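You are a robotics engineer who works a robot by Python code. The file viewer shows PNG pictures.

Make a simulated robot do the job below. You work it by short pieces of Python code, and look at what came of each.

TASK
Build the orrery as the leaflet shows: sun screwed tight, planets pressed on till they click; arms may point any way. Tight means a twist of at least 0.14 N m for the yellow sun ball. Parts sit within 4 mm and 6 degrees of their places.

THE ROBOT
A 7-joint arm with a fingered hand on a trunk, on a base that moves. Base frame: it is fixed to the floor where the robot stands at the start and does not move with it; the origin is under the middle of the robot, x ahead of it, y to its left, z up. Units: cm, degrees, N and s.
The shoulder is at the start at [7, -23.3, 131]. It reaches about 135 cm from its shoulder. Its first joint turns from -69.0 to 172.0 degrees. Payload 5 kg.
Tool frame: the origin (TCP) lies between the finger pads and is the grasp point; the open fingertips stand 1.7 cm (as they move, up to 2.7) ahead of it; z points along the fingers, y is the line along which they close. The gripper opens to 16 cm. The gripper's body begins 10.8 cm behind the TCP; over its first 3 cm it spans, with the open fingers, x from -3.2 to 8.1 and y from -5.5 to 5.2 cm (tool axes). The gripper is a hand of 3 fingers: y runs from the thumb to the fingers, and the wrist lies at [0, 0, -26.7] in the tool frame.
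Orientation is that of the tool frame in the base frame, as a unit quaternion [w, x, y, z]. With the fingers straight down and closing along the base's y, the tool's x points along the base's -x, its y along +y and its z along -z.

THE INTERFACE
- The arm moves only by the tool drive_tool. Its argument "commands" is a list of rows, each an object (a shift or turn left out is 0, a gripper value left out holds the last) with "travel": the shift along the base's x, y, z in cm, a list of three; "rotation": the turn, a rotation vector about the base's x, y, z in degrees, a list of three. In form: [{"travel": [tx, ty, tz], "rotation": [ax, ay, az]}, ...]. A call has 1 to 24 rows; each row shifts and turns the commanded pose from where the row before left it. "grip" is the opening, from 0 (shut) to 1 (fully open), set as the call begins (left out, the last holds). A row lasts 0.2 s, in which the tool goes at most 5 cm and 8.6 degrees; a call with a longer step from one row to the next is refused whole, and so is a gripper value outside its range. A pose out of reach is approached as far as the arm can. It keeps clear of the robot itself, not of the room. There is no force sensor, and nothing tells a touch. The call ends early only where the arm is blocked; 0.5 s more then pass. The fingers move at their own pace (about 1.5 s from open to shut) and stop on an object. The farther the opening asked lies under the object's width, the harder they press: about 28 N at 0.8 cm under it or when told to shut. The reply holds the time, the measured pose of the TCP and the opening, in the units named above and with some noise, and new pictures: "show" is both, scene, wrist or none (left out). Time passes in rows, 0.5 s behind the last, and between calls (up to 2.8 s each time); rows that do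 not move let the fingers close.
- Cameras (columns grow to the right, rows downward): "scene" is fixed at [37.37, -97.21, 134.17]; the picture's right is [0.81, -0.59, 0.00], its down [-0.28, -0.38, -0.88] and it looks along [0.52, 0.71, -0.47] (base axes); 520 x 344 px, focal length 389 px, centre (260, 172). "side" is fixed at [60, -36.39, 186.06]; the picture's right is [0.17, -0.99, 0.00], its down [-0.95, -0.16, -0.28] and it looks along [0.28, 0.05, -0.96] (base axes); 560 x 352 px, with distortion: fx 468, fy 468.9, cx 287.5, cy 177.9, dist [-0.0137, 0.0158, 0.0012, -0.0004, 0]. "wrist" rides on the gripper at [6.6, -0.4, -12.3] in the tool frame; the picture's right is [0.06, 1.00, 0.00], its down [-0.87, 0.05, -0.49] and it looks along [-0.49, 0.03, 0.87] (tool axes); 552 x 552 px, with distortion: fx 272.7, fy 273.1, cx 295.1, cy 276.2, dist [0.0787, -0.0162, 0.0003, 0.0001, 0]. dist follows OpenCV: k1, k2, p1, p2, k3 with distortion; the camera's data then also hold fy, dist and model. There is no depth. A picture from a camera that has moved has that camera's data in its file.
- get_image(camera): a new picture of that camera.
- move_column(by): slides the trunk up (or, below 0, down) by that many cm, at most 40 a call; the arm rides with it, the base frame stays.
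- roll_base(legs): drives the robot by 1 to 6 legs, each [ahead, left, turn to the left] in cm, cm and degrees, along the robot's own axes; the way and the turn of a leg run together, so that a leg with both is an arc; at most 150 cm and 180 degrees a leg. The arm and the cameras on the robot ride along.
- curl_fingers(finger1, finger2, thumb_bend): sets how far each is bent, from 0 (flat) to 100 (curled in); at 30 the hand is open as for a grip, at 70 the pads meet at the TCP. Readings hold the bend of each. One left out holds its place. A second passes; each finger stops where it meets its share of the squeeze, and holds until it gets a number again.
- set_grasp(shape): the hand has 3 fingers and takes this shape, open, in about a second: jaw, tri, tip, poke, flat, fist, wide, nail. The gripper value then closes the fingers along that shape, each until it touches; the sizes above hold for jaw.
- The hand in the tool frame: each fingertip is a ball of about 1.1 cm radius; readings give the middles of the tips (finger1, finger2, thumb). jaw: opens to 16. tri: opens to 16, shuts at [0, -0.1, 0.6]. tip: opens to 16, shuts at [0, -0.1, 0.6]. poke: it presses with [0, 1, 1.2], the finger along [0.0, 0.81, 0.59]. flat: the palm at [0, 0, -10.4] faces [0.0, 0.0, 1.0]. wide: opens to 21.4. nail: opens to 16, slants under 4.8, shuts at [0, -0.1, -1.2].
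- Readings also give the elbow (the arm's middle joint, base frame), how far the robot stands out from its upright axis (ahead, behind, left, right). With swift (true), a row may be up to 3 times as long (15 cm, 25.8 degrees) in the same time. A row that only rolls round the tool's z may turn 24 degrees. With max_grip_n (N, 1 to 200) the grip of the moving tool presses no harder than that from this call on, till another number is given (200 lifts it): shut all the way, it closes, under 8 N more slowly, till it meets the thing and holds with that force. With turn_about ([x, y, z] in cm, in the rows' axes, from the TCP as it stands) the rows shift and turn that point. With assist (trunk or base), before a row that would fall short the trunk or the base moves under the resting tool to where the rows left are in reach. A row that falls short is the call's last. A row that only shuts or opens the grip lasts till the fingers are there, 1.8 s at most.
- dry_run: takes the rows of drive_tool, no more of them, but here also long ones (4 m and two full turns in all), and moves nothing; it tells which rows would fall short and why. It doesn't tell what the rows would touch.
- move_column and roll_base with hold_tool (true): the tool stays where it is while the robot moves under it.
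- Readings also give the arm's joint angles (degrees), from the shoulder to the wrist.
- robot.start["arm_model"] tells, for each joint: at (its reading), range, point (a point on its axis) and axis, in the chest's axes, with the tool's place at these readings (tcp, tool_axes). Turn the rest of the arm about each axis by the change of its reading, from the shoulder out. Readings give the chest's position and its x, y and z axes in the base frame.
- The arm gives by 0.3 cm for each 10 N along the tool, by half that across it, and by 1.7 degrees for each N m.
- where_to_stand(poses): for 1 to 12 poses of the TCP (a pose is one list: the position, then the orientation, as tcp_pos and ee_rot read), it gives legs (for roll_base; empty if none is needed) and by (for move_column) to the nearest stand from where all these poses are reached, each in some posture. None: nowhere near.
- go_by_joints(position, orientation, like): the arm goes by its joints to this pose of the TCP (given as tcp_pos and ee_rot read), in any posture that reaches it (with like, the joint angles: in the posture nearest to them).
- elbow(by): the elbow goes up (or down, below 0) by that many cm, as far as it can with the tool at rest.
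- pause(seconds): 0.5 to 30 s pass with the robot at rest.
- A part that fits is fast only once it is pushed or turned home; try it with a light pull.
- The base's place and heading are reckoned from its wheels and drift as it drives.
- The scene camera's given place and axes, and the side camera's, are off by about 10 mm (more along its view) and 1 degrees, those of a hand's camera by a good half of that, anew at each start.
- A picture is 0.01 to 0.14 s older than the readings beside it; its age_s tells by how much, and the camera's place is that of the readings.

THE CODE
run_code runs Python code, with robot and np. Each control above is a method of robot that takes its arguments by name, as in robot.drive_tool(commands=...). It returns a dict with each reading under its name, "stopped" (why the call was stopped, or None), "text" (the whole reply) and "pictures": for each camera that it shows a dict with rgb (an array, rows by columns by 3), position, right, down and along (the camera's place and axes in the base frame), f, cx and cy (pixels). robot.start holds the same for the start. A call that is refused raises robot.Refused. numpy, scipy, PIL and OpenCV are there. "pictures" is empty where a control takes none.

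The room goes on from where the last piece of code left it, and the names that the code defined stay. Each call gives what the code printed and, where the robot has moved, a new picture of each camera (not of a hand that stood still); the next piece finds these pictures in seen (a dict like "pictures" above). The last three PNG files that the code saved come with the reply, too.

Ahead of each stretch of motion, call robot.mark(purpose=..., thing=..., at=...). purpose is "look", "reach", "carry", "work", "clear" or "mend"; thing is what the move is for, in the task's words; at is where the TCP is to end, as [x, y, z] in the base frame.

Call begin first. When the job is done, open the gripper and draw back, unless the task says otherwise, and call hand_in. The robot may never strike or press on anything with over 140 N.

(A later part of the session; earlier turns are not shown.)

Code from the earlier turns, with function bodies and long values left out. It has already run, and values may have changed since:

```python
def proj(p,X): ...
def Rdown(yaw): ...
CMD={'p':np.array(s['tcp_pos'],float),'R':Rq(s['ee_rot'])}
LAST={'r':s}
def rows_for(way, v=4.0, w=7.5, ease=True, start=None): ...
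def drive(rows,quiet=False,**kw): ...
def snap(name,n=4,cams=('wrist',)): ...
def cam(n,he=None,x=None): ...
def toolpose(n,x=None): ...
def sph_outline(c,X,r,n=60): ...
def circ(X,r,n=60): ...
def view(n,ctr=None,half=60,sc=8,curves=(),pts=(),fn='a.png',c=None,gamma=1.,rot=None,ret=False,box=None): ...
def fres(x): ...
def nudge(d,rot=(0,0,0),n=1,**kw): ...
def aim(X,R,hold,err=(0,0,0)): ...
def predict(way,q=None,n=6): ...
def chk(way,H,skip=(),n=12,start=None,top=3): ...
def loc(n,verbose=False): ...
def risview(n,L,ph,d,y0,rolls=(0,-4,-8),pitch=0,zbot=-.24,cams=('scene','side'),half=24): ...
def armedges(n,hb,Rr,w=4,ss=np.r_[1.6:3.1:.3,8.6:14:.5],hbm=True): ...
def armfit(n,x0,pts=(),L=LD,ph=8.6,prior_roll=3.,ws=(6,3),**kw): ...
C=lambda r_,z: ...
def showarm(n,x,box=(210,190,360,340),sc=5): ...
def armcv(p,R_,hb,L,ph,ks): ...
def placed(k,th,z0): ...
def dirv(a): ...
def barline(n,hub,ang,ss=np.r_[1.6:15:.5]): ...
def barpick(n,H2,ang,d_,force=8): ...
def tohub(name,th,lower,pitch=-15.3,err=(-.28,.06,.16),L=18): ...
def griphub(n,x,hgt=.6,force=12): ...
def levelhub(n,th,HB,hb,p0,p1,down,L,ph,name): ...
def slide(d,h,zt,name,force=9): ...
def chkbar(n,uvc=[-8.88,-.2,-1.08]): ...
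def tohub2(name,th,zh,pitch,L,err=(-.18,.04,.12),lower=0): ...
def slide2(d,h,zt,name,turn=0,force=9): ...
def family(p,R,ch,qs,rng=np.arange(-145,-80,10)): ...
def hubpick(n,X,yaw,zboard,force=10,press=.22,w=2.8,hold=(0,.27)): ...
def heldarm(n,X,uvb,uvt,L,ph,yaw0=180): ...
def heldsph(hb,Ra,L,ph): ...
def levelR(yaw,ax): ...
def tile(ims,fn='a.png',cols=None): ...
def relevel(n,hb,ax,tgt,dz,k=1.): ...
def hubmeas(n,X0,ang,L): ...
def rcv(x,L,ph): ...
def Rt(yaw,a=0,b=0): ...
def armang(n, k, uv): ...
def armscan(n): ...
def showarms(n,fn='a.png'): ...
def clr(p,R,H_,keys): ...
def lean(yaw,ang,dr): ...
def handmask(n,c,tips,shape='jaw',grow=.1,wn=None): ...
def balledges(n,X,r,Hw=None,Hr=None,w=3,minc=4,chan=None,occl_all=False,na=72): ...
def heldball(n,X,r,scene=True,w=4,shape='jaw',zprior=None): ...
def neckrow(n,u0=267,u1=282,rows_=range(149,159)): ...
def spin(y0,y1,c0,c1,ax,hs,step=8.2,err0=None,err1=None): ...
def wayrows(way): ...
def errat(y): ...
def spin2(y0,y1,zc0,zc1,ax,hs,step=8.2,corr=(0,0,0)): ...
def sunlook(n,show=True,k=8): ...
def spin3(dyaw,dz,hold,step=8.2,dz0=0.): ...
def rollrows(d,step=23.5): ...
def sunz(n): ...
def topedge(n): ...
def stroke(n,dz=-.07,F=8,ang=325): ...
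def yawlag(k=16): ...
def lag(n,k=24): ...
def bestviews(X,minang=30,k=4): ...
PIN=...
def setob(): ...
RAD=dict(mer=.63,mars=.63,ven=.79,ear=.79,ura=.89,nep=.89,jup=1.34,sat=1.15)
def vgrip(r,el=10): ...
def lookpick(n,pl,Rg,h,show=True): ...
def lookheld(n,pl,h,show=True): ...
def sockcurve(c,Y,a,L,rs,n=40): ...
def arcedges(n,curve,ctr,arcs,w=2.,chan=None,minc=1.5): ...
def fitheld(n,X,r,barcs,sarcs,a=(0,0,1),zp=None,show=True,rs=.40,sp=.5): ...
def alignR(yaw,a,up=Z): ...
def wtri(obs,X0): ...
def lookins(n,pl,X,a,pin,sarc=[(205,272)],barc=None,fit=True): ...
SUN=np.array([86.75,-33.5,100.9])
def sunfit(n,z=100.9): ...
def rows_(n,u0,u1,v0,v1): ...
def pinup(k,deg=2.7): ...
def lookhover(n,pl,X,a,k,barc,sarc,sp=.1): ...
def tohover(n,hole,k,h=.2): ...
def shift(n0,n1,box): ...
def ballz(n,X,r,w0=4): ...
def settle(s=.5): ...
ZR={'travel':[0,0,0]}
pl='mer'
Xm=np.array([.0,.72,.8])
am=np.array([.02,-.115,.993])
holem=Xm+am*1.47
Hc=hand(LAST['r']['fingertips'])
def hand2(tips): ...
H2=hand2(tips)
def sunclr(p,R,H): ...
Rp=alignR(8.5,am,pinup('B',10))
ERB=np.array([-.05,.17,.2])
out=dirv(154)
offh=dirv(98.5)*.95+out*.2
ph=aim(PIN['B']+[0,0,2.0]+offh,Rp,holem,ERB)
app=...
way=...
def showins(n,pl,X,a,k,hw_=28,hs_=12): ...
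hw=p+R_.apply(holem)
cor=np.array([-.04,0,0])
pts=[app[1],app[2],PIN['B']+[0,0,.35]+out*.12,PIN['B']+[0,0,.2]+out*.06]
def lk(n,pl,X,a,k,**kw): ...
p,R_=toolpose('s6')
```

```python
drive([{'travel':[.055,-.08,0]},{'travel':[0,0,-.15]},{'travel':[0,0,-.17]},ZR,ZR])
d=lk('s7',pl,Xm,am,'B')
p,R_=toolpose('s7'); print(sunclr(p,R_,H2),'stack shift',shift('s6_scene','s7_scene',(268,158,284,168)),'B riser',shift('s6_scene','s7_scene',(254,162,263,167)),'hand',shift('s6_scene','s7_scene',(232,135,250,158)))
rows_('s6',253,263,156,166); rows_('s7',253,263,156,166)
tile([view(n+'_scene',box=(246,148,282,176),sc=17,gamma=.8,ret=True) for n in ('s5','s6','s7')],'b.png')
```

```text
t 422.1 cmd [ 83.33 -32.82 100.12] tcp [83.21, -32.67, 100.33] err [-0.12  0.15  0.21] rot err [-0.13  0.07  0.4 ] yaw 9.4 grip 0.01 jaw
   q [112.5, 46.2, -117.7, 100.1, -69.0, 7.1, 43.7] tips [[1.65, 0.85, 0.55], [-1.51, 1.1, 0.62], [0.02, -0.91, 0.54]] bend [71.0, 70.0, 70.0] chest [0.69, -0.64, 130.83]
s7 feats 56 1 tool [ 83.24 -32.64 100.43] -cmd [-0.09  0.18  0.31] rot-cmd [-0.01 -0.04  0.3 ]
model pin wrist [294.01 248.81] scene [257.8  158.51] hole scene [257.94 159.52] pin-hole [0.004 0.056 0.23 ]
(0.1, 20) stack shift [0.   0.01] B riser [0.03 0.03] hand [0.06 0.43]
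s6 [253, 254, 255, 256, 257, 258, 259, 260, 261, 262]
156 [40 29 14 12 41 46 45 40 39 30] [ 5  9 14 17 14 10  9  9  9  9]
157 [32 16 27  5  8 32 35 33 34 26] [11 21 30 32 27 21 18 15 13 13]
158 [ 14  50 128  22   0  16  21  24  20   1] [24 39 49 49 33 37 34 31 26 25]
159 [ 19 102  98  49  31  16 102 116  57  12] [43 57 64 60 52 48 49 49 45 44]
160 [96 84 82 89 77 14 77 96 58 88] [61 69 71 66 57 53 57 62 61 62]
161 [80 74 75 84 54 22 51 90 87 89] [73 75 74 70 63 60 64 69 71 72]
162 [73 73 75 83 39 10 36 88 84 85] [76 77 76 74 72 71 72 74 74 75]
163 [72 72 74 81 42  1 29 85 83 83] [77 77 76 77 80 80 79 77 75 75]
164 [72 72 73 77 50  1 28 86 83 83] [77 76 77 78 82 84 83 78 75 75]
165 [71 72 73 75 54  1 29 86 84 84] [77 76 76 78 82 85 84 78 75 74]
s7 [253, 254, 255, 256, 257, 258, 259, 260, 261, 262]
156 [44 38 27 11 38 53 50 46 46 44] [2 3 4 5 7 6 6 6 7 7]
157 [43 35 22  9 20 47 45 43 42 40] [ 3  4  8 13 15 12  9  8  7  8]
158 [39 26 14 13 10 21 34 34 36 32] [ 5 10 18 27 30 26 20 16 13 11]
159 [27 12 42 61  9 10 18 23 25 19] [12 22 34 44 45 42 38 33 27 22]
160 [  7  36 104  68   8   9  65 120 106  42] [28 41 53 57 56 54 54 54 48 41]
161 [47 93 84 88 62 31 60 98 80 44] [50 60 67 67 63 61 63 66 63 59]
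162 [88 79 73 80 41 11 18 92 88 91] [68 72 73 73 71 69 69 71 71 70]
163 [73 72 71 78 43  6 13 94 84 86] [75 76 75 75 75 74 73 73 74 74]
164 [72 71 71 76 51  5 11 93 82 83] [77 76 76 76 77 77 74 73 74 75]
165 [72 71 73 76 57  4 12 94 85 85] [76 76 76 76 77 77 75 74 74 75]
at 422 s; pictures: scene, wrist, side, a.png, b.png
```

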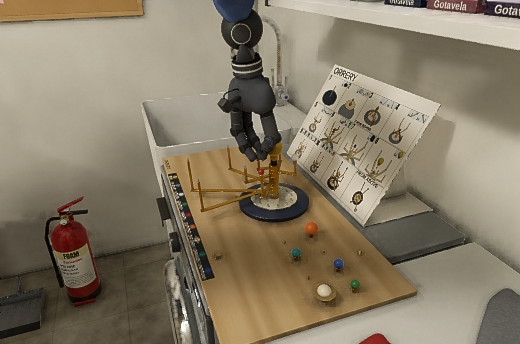

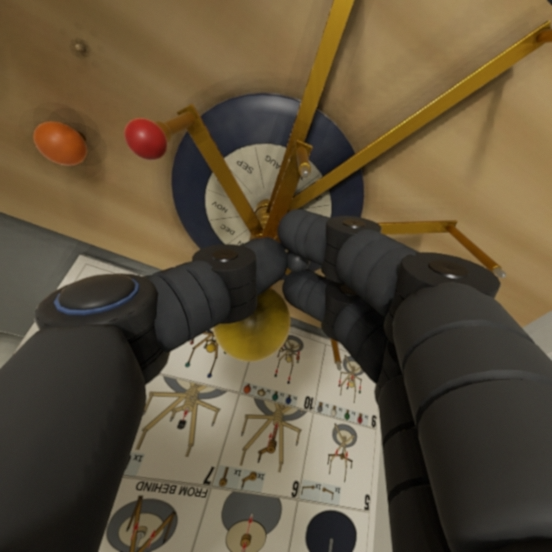

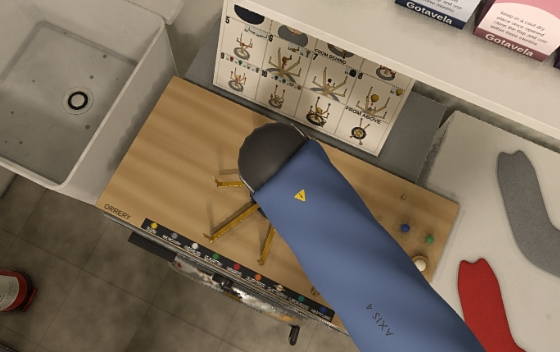

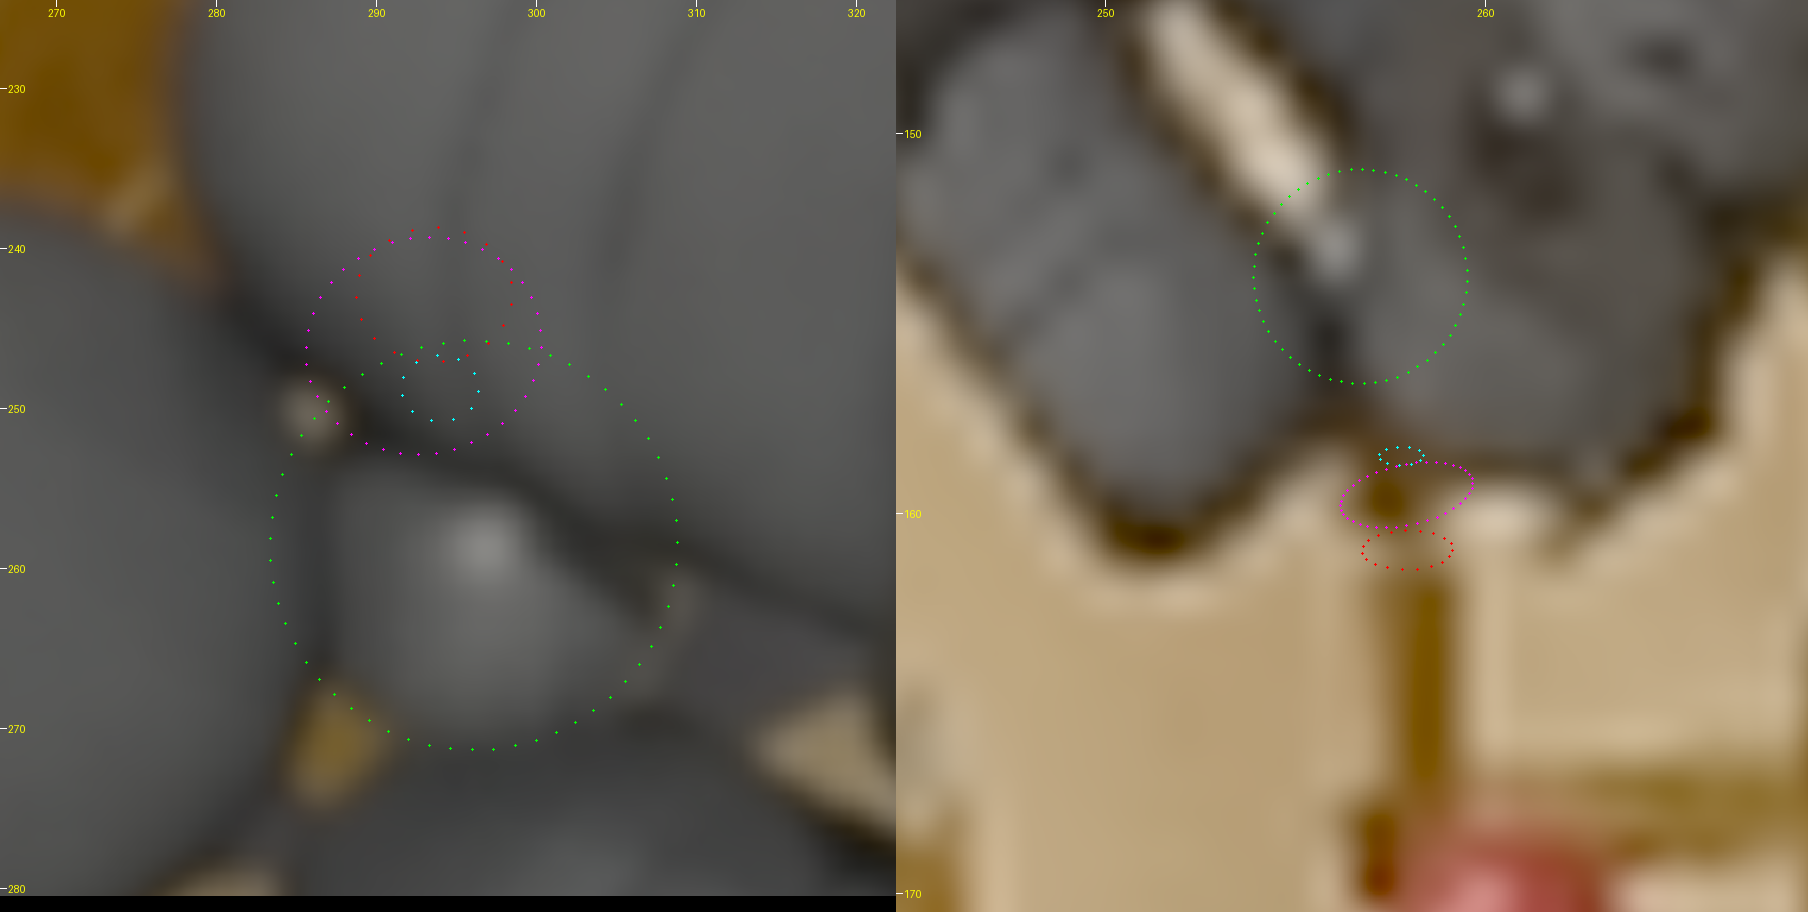

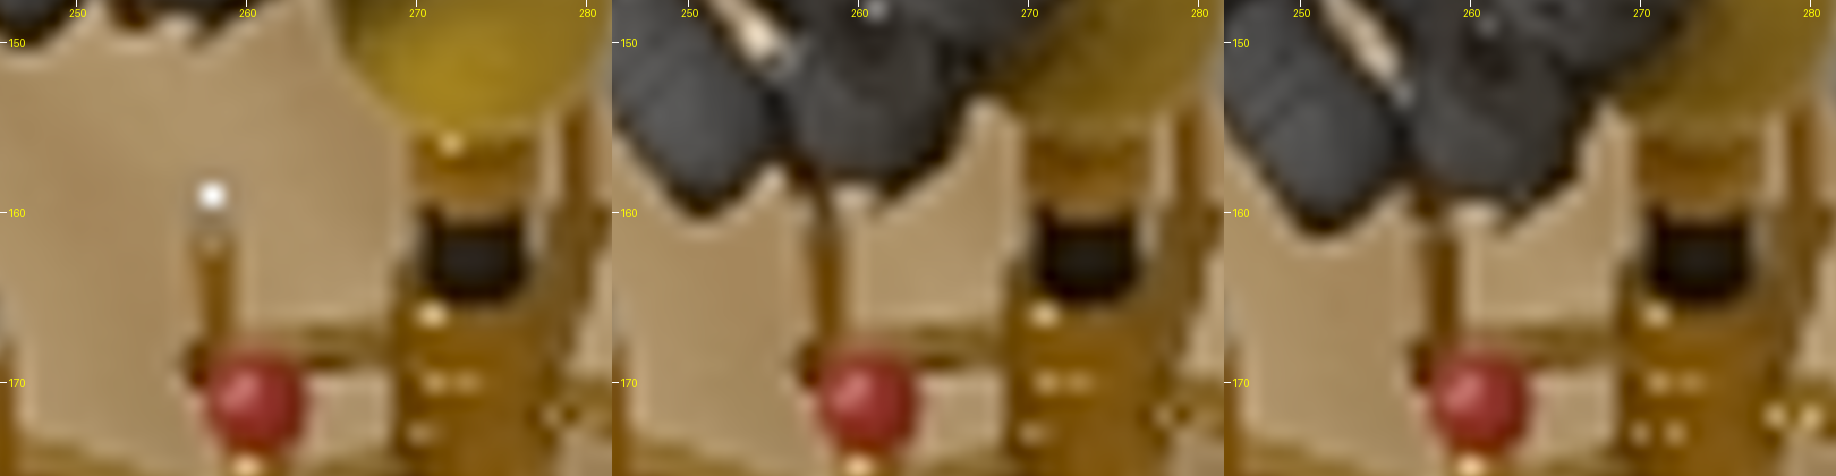

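```python
import inspect
import dis
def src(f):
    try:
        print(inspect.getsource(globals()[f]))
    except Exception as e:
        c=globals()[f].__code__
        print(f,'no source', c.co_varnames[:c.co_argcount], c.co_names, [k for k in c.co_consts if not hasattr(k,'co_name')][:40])
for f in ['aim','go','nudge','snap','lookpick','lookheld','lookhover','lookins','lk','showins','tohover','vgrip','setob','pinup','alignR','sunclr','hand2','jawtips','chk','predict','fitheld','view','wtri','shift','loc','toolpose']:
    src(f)
```

```text
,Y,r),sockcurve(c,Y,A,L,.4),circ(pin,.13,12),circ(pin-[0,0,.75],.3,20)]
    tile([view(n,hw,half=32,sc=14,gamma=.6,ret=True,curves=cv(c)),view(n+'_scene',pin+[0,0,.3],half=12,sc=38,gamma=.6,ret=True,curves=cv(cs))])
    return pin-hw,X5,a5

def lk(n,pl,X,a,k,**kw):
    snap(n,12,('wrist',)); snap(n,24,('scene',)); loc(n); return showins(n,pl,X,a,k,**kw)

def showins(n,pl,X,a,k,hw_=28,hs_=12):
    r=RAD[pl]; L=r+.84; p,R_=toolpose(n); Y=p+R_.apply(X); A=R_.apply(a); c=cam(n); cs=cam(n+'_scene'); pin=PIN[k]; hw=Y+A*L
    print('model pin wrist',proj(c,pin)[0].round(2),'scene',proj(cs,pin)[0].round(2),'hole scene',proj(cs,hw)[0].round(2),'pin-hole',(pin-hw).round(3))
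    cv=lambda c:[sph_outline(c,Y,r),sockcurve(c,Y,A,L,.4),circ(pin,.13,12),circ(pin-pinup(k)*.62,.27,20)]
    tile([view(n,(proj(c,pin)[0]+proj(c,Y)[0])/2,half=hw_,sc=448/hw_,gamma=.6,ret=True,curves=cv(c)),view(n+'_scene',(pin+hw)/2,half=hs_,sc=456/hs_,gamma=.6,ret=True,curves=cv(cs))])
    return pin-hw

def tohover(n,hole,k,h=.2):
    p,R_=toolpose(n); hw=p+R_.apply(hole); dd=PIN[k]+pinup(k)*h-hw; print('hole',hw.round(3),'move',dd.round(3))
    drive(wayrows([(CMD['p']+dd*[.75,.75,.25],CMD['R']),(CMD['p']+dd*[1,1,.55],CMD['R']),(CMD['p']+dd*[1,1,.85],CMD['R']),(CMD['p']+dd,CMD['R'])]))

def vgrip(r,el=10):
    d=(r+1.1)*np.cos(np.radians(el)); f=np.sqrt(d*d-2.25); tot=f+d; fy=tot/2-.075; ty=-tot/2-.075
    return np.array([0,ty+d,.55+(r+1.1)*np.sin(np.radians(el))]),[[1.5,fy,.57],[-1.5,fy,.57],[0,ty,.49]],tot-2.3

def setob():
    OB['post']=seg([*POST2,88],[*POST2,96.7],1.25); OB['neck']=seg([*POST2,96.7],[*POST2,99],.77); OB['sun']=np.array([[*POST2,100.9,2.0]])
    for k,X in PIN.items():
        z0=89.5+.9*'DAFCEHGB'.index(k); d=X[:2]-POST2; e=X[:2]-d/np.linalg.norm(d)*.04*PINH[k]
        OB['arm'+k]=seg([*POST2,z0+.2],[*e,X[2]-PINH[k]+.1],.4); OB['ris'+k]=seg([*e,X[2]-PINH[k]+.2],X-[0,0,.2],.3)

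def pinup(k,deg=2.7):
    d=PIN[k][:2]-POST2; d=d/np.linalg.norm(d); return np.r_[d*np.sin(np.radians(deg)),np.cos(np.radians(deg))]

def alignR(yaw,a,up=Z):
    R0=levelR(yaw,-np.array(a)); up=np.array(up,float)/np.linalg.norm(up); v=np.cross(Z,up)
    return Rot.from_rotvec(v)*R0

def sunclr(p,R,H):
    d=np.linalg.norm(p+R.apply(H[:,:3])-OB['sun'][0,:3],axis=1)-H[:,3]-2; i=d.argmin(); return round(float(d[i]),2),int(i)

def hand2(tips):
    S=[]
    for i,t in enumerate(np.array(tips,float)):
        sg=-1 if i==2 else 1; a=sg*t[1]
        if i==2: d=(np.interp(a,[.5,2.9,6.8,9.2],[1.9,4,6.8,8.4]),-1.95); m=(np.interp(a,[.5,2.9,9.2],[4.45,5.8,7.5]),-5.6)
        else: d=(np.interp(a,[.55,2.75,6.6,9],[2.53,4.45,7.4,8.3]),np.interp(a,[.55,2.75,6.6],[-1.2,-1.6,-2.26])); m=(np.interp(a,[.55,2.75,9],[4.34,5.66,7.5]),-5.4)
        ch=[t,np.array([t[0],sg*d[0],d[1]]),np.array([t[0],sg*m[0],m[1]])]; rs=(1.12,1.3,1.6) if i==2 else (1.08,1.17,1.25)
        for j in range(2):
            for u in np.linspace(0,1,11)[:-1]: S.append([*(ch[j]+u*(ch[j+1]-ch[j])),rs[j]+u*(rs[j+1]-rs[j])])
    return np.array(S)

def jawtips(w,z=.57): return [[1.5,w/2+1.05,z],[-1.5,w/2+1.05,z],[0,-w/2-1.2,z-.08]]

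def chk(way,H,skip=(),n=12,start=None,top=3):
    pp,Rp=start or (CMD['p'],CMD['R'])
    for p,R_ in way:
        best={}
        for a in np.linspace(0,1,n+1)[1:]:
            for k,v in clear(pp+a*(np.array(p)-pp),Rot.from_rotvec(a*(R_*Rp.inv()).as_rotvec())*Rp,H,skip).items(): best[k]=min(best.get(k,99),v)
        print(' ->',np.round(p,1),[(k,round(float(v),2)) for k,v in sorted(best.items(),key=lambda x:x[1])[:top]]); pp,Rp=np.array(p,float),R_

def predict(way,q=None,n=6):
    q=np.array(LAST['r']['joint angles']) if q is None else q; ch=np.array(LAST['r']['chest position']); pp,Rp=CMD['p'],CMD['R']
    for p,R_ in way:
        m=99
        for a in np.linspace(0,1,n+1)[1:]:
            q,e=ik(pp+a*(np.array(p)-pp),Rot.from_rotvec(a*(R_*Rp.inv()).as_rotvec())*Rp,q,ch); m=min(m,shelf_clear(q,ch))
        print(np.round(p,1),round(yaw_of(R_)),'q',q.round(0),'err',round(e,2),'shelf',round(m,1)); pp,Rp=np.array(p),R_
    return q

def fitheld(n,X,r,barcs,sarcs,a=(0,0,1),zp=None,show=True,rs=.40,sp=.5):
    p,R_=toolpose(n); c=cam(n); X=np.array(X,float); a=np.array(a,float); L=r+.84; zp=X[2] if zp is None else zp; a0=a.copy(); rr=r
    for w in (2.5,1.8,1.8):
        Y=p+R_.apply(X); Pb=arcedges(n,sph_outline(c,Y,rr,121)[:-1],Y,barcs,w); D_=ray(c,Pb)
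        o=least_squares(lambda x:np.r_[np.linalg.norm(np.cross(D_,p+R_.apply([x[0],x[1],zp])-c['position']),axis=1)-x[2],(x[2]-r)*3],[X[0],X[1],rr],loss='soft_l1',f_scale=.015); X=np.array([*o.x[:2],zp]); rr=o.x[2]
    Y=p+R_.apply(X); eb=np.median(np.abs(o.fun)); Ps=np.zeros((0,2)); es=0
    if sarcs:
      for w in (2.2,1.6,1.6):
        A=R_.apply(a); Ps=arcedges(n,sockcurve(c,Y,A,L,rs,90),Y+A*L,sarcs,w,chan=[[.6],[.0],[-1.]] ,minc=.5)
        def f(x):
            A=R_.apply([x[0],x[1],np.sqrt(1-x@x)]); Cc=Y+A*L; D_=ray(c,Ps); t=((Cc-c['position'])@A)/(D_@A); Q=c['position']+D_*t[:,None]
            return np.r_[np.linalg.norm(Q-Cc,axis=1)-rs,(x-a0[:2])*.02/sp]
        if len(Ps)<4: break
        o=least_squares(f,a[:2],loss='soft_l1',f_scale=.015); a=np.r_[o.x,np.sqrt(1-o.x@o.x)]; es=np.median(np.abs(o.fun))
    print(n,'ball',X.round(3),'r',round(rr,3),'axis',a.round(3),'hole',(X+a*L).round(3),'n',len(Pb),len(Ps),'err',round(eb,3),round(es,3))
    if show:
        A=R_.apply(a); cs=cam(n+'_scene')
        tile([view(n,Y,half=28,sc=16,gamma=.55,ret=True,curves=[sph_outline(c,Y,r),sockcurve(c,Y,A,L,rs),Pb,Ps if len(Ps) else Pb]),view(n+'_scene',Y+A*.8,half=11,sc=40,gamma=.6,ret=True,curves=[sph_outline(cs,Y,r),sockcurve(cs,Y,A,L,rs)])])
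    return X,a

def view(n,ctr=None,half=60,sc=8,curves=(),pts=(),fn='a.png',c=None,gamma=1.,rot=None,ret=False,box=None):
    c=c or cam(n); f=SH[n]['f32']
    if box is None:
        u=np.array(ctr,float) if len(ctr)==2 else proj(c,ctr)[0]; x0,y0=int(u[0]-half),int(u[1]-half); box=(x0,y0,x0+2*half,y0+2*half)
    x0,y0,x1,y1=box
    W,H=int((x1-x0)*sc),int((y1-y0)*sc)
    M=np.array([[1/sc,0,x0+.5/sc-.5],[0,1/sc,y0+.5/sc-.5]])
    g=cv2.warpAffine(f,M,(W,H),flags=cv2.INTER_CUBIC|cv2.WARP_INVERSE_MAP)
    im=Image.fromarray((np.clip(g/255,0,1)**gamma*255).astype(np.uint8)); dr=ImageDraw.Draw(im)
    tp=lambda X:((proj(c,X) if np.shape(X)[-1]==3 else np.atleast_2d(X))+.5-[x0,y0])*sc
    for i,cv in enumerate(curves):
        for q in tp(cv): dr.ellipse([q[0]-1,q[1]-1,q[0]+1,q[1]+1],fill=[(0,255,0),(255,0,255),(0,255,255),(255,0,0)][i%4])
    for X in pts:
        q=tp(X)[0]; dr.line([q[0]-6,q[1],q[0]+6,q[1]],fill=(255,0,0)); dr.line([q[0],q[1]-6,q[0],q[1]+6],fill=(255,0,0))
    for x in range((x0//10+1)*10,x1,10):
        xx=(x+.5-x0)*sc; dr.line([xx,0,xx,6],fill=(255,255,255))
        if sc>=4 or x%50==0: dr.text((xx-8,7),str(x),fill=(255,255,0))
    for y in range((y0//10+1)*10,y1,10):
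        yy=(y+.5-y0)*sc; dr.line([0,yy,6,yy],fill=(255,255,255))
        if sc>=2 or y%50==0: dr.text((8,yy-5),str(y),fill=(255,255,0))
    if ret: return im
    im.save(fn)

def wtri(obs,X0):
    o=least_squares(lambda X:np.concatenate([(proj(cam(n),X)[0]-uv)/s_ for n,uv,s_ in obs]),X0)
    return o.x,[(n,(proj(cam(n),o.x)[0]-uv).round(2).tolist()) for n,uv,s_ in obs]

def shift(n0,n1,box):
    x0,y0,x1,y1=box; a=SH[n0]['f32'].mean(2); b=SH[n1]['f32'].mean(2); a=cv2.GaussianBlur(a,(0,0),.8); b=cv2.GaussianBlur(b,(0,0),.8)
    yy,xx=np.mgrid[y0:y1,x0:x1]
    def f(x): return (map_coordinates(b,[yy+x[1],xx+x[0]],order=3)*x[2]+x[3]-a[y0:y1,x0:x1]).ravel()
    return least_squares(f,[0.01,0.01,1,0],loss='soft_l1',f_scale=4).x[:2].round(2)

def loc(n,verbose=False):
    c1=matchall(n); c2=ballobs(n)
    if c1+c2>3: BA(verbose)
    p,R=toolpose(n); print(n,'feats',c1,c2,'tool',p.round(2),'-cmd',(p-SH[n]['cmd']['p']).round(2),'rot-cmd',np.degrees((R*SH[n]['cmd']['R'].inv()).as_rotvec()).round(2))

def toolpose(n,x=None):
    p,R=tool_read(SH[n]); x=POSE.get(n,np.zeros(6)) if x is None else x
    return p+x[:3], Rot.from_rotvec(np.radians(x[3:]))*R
at 422 s; pictures: none, as the robot has not moved
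```

```python
d=lk('s8','mer',Xm,am,'B')
print(LAST['r'].keys())
print(LAST['r']['opening'] if 'opening' in LAST['r'] else '')
```

```text
s8 feats 56 1 tool [ 83.25 -32.64 100.43] -cmd [-0.09  0.18  0.31] rot-cmd [-0.01 -0.04  0.3 ]
model pin wrist [294.01 248.81] scene [257.79 158.51] hole scene [257.94 159.53] pin-hole [0.003 0.056 0.232]
dict_keys(['stopped', 'text', 't', 'tcp_pos', 'ee_rot', 'grip_width', 'shape', 'bend', 'fingertips', 'joint angles', 'elbow', "joints allow a turn about the tool's z of", 'trunk travel left (down, up)', 'robot x, y, heading', 'stands out', 'chest position', 'chest axes', 'pictures'])
at 422 s; pictures: a.png
```

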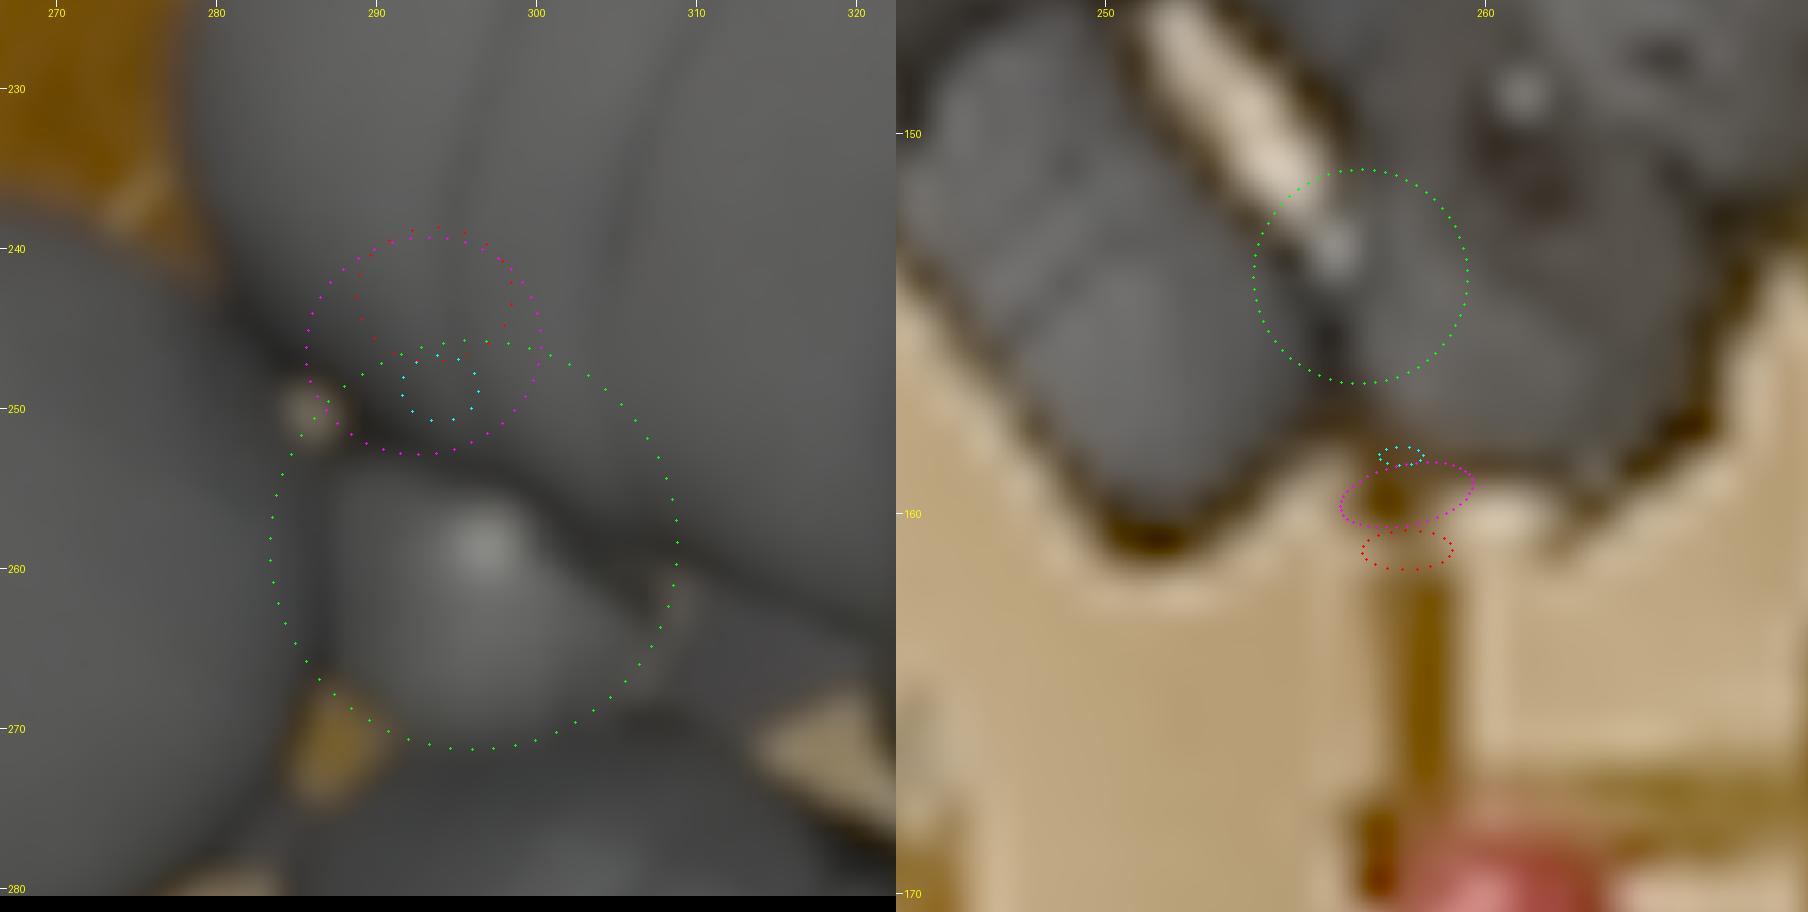

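```python
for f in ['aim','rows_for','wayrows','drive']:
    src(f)
p,R_=toolpose('s8'); hw=p+R_.apply(holem); print(hw, holem, R_.apply(am))
errp=p-CMD['p']; errR=R_*CMD['R'].inv()
print(errp, np.degrees(errR.as_rotvec()))
print(LAST['r']['fingertips'], LAST['r']['grip_width'])
print(sunclr(p,R_,H2))
for yaw in (6,7,8,9):
  for tilt in (4,5,6,7,8):
    o=[]
    for dz in (-.2,-.4,-.6,-.75):
        Rn=errR*alignR(yaw,am,pinup('B',tilt)); pn=hw+pinup('B')*dz-Rn.apply(holem); o.append(sunclr(pn,Rn,H2))
    print(yaw,tilt,o)
```

```text
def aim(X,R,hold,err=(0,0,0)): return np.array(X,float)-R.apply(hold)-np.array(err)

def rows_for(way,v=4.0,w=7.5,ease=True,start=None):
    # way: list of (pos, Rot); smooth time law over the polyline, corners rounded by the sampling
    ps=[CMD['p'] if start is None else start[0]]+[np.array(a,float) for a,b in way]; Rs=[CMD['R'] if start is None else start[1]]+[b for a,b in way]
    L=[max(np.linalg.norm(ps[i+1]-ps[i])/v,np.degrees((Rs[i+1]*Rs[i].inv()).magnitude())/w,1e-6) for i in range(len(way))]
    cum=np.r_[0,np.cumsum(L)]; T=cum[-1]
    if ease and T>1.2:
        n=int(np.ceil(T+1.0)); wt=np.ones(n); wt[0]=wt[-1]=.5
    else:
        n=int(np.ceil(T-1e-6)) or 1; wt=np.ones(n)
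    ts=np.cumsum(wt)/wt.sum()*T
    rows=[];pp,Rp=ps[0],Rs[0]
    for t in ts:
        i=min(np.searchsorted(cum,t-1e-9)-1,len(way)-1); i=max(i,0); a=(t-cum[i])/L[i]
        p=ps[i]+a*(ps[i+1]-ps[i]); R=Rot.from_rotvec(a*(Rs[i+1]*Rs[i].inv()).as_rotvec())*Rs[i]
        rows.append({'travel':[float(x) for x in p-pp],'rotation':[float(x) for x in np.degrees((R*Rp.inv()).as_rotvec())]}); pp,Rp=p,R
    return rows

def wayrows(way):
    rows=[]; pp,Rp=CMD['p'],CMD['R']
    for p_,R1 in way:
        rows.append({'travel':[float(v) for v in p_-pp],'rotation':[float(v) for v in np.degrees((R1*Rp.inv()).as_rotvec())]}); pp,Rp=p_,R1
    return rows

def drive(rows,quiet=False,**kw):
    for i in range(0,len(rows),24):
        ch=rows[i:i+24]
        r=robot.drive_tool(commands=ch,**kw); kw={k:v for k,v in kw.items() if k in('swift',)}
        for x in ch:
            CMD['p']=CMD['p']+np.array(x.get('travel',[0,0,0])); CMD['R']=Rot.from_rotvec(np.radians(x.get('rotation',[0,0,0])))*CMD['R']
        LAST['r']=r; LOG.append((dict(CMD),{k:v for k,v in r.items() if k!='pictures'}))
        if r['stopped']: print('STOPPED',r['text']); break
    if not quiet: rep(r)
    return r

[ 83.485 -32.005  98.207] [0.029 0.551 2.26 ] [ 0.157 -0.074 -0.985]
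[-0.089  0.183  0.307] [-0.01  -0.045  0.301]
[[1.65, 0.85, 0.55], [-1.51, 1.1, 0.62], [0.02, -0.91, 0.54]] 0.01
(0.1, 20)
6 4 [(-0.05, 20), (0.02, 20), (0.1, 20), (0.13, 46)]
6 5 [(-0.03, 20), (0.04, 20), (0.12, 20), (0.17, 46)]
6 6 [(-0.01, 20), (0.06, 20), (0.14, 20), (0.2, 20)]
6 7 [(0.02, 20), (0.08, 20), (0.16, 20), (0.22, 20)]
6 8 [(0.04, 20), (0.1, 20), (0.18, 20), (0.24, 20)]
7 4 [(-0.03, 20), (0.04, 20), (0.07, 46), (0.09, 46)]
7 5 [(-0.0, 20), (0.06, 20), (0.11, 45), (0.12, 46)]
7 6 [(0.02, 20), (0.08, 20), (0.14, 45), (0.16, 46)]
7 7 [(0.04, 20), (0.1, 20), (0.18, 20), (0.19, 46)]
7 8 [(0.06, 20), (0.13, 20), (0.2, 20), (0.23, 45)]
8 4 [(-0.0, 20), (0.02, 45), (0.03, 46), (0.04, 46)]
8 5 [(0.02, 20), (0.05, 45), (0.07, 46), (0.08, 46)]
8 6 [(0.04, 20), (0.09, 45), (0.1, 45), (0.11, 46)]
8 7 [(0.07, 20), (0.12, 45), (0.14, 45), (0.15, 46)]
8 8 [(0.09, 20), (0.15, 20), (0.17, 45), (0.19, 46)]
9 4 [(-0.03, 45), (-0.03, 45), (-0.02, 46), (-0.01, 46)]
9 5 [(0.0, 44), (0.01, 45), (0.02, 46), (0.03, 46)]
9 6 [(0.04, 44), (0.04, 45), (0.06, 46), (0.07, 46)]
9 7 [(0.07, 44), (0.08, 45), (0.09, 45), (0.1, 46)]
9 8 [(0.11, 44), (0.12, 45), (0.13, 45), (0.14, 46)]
at 422 s; pictures: none, as the robot has not moved
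```

```python
hc=CMD['p']+CMD['R'].apply(holem)   # commanded hole
way=[]
for dz,tilt,yaw in((.12,9.2,8.3),(.25,8.2,8.0),(.36,7.3,7.7),(.42,6.8,7.5)):
    Rn=alignR(yaw,am,pinup('B',tilt)); way.append((hc-pinup('B')*dz-Rn.apply(holem),Rn))
robot.mark(purpose='work',thing='press Mercury onto its pin',at=[float(x) for x in way[-1][0]])
print(ZR)
drive(wayrows(way)+[ZR] if isinstance(ZR,dict) else wayrows(way)+ZR)
d=lk('s9','mer',Xm,am,'B')
print(shift('s8_scene','s9_scene',(254,162,262,172)), shift('s8','s9',(290,252,308,270)))
```

```text
{'travel': [0, 0, 0]}
t 423.4 cmd [ 83.45 -32.89  99.7 ] tcp [83.48, -32.64, 99.84] err [0.03 0.25 0.14] rot err [-0.24 -0.18  0.39] yaw 8.1 grip 0.01 jaw
   q [111.7, 45.5, -117.4, 97.7, -69.5, 10.1, 43.2] tips [[1.65, 0.85, 0.55], [-1.51, 1.1, 0.62], [0.02, -0.91, 0.54]] bend [71.0, 70.0, 70.0] chest [0.66, -0.63, 130.83]
s9 feats 57 1 tool [ 83.48 -32.68 100.02] -cmd [0.03 0.2  0.33] rot-cmd [-0.19 -0.3   0.4 ]
model pin wrist [294.89 250.21] scene [257.79 158.51] hole scene [258.49 160.96] pin-hole [-0.144  0.052  0.633]
[ 0.01 -0.01] [0.02 0.07]
at 423 s; pictures: scene, wrist, side, a.png
```

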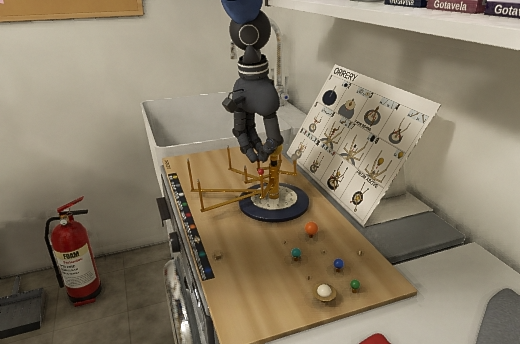

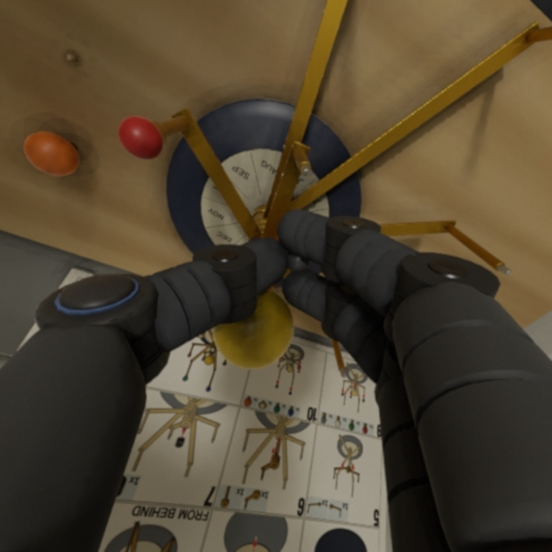

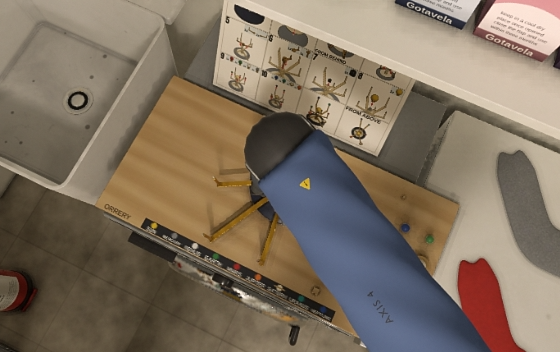

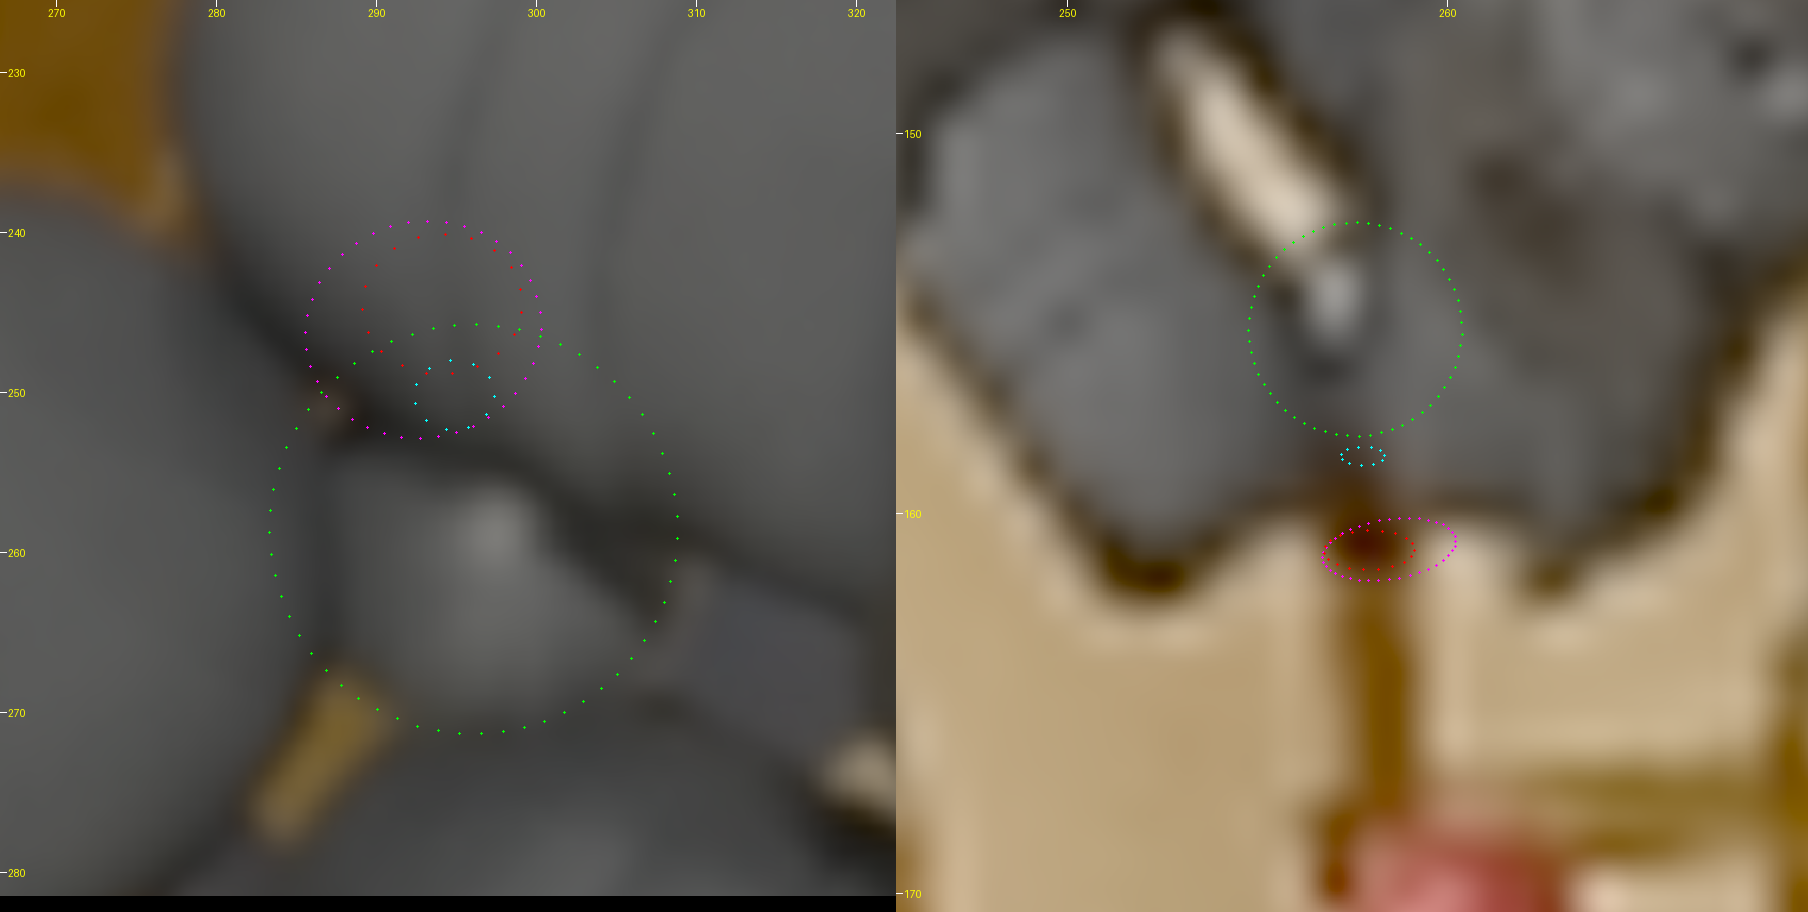

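```python
p,R_=toolpose('s9'); print('ball',p+R_.apply(Xm),'ideal',PIN['B']+pinup('B')*.87, sunclr(p,R_,H2))
out=dirv(154)
dd=np.array([0,0,-.26])+out*.12
print(sunclr(p+dd,R_,H2))
nudge(dd,n=2); drive([ZR])
d=lk('s10','mer',Xm,am,'B')
print(shift('s8_scene','s10_scene',(254,162,262,172)), shift('s8','s10',(290,252,308,270)))
```

```text
ball [ 83.468 -31.922  99.264] ideal [ 83.451 -31.931  99.307] (0.01, 45)
(0.14, 46)
t 424.1 cmd [ 83.34 -32.83  99.44] tcp [83.36, -32.56, 99.68] err [0.02 0.27 0.24] rot err [-0.24 -0.3   0.5 ] yaw 8.2 grip 0.01 jaw
   q [111.6, 45.6, -117.4, 97.9, -69.5, 9.9, 43.3] tips [[1.65, 0.85, 0.55], [-1.51, 1.1, 0.62], [0.02, -0.91, 0.54]] bend [71.0, 70.0, 70.0] chest [0.67, -0.63, 130.83]
t 424.4 cmd [ 83.34 -32.83  99.44] tcp [83.35, -32.55, 99.66] err [0.01 0.28 0.22] rot err [-0.24 -0.3   0.5 ] yaw 8.2 grip 0.01 jaw
   q [111.6, 45.6, -117.4, 97.9, -69.4, 9.9, 43.3] tips [[1.65, 0.85, 0.55], [-1.51, 1.1, 0.62], [0.02, -0.91, 0.54]] bend [71.0, 70.0, 70.0] chest [0.67, -0.62, 130.83]
s10 feats 58 1 tool [ 83.38 -32.61  99.82] -cmd [0.04 0.22 0.39] rot-cmd [-0.19 -0.35  0.41]
model pin wrist [293.27 253.67] scene [257.79 158.51] hole scene [257.95 161.75] pin-hole [-0.044 -0.019  0.832]
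[-0.11  0.54] [0.07 0.14]
at 424 s; pictures: scene, wrist, side, a.png
```

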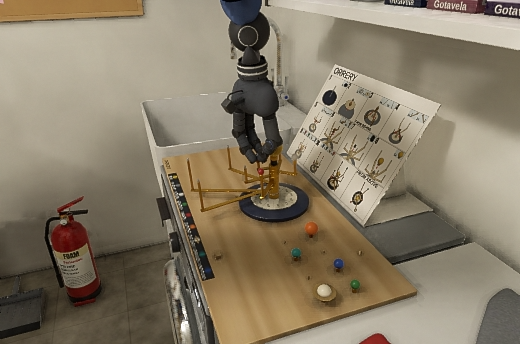

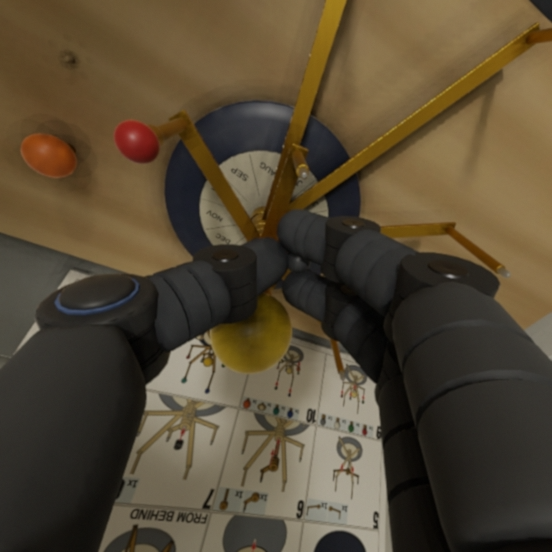

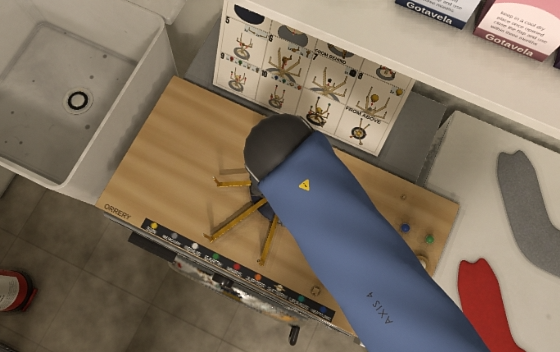

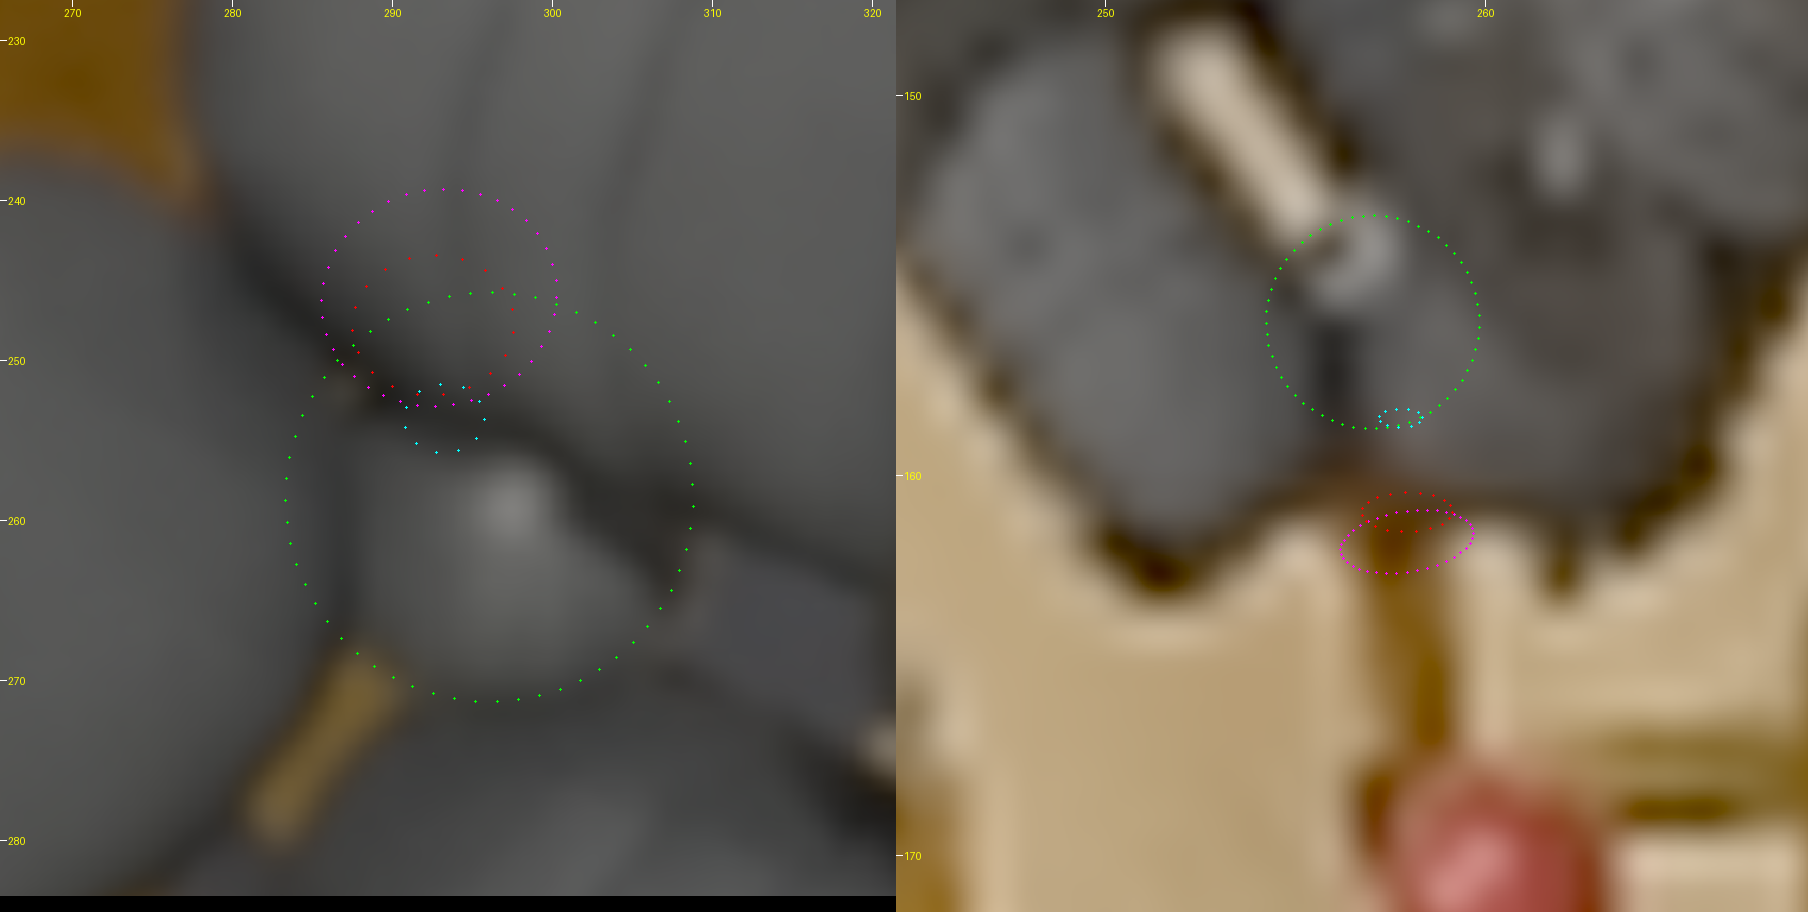

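```python
for nm,box in (('base',(240,200,310,225)),('mars',(255,167,266,177)),('riserB',(254,162,261,166)),('arms',(190,180,250,212)),('post',(268,165,282,195))):
    print(nm,shift('s8_scene','s9_scene',box),shift('s8_scene','s10_scene',box))
tile([view(n+'_scene',(262,168),half=22,sc=14,gamma=.7,ret=True) for n in('s8','s9','s10')])
```

```text
base [0.01 0.01] [0.01 0.01]
mars [ 0.   -0.01] [-0.01  0.01]
riserB [0.01 1.1 ] [-0.11  1.71]
arms [0.01 0.01] [0.01 0.01]
post [0.01 0.01] [0.01 0.01]
at 424 s; pictures: a.png
```

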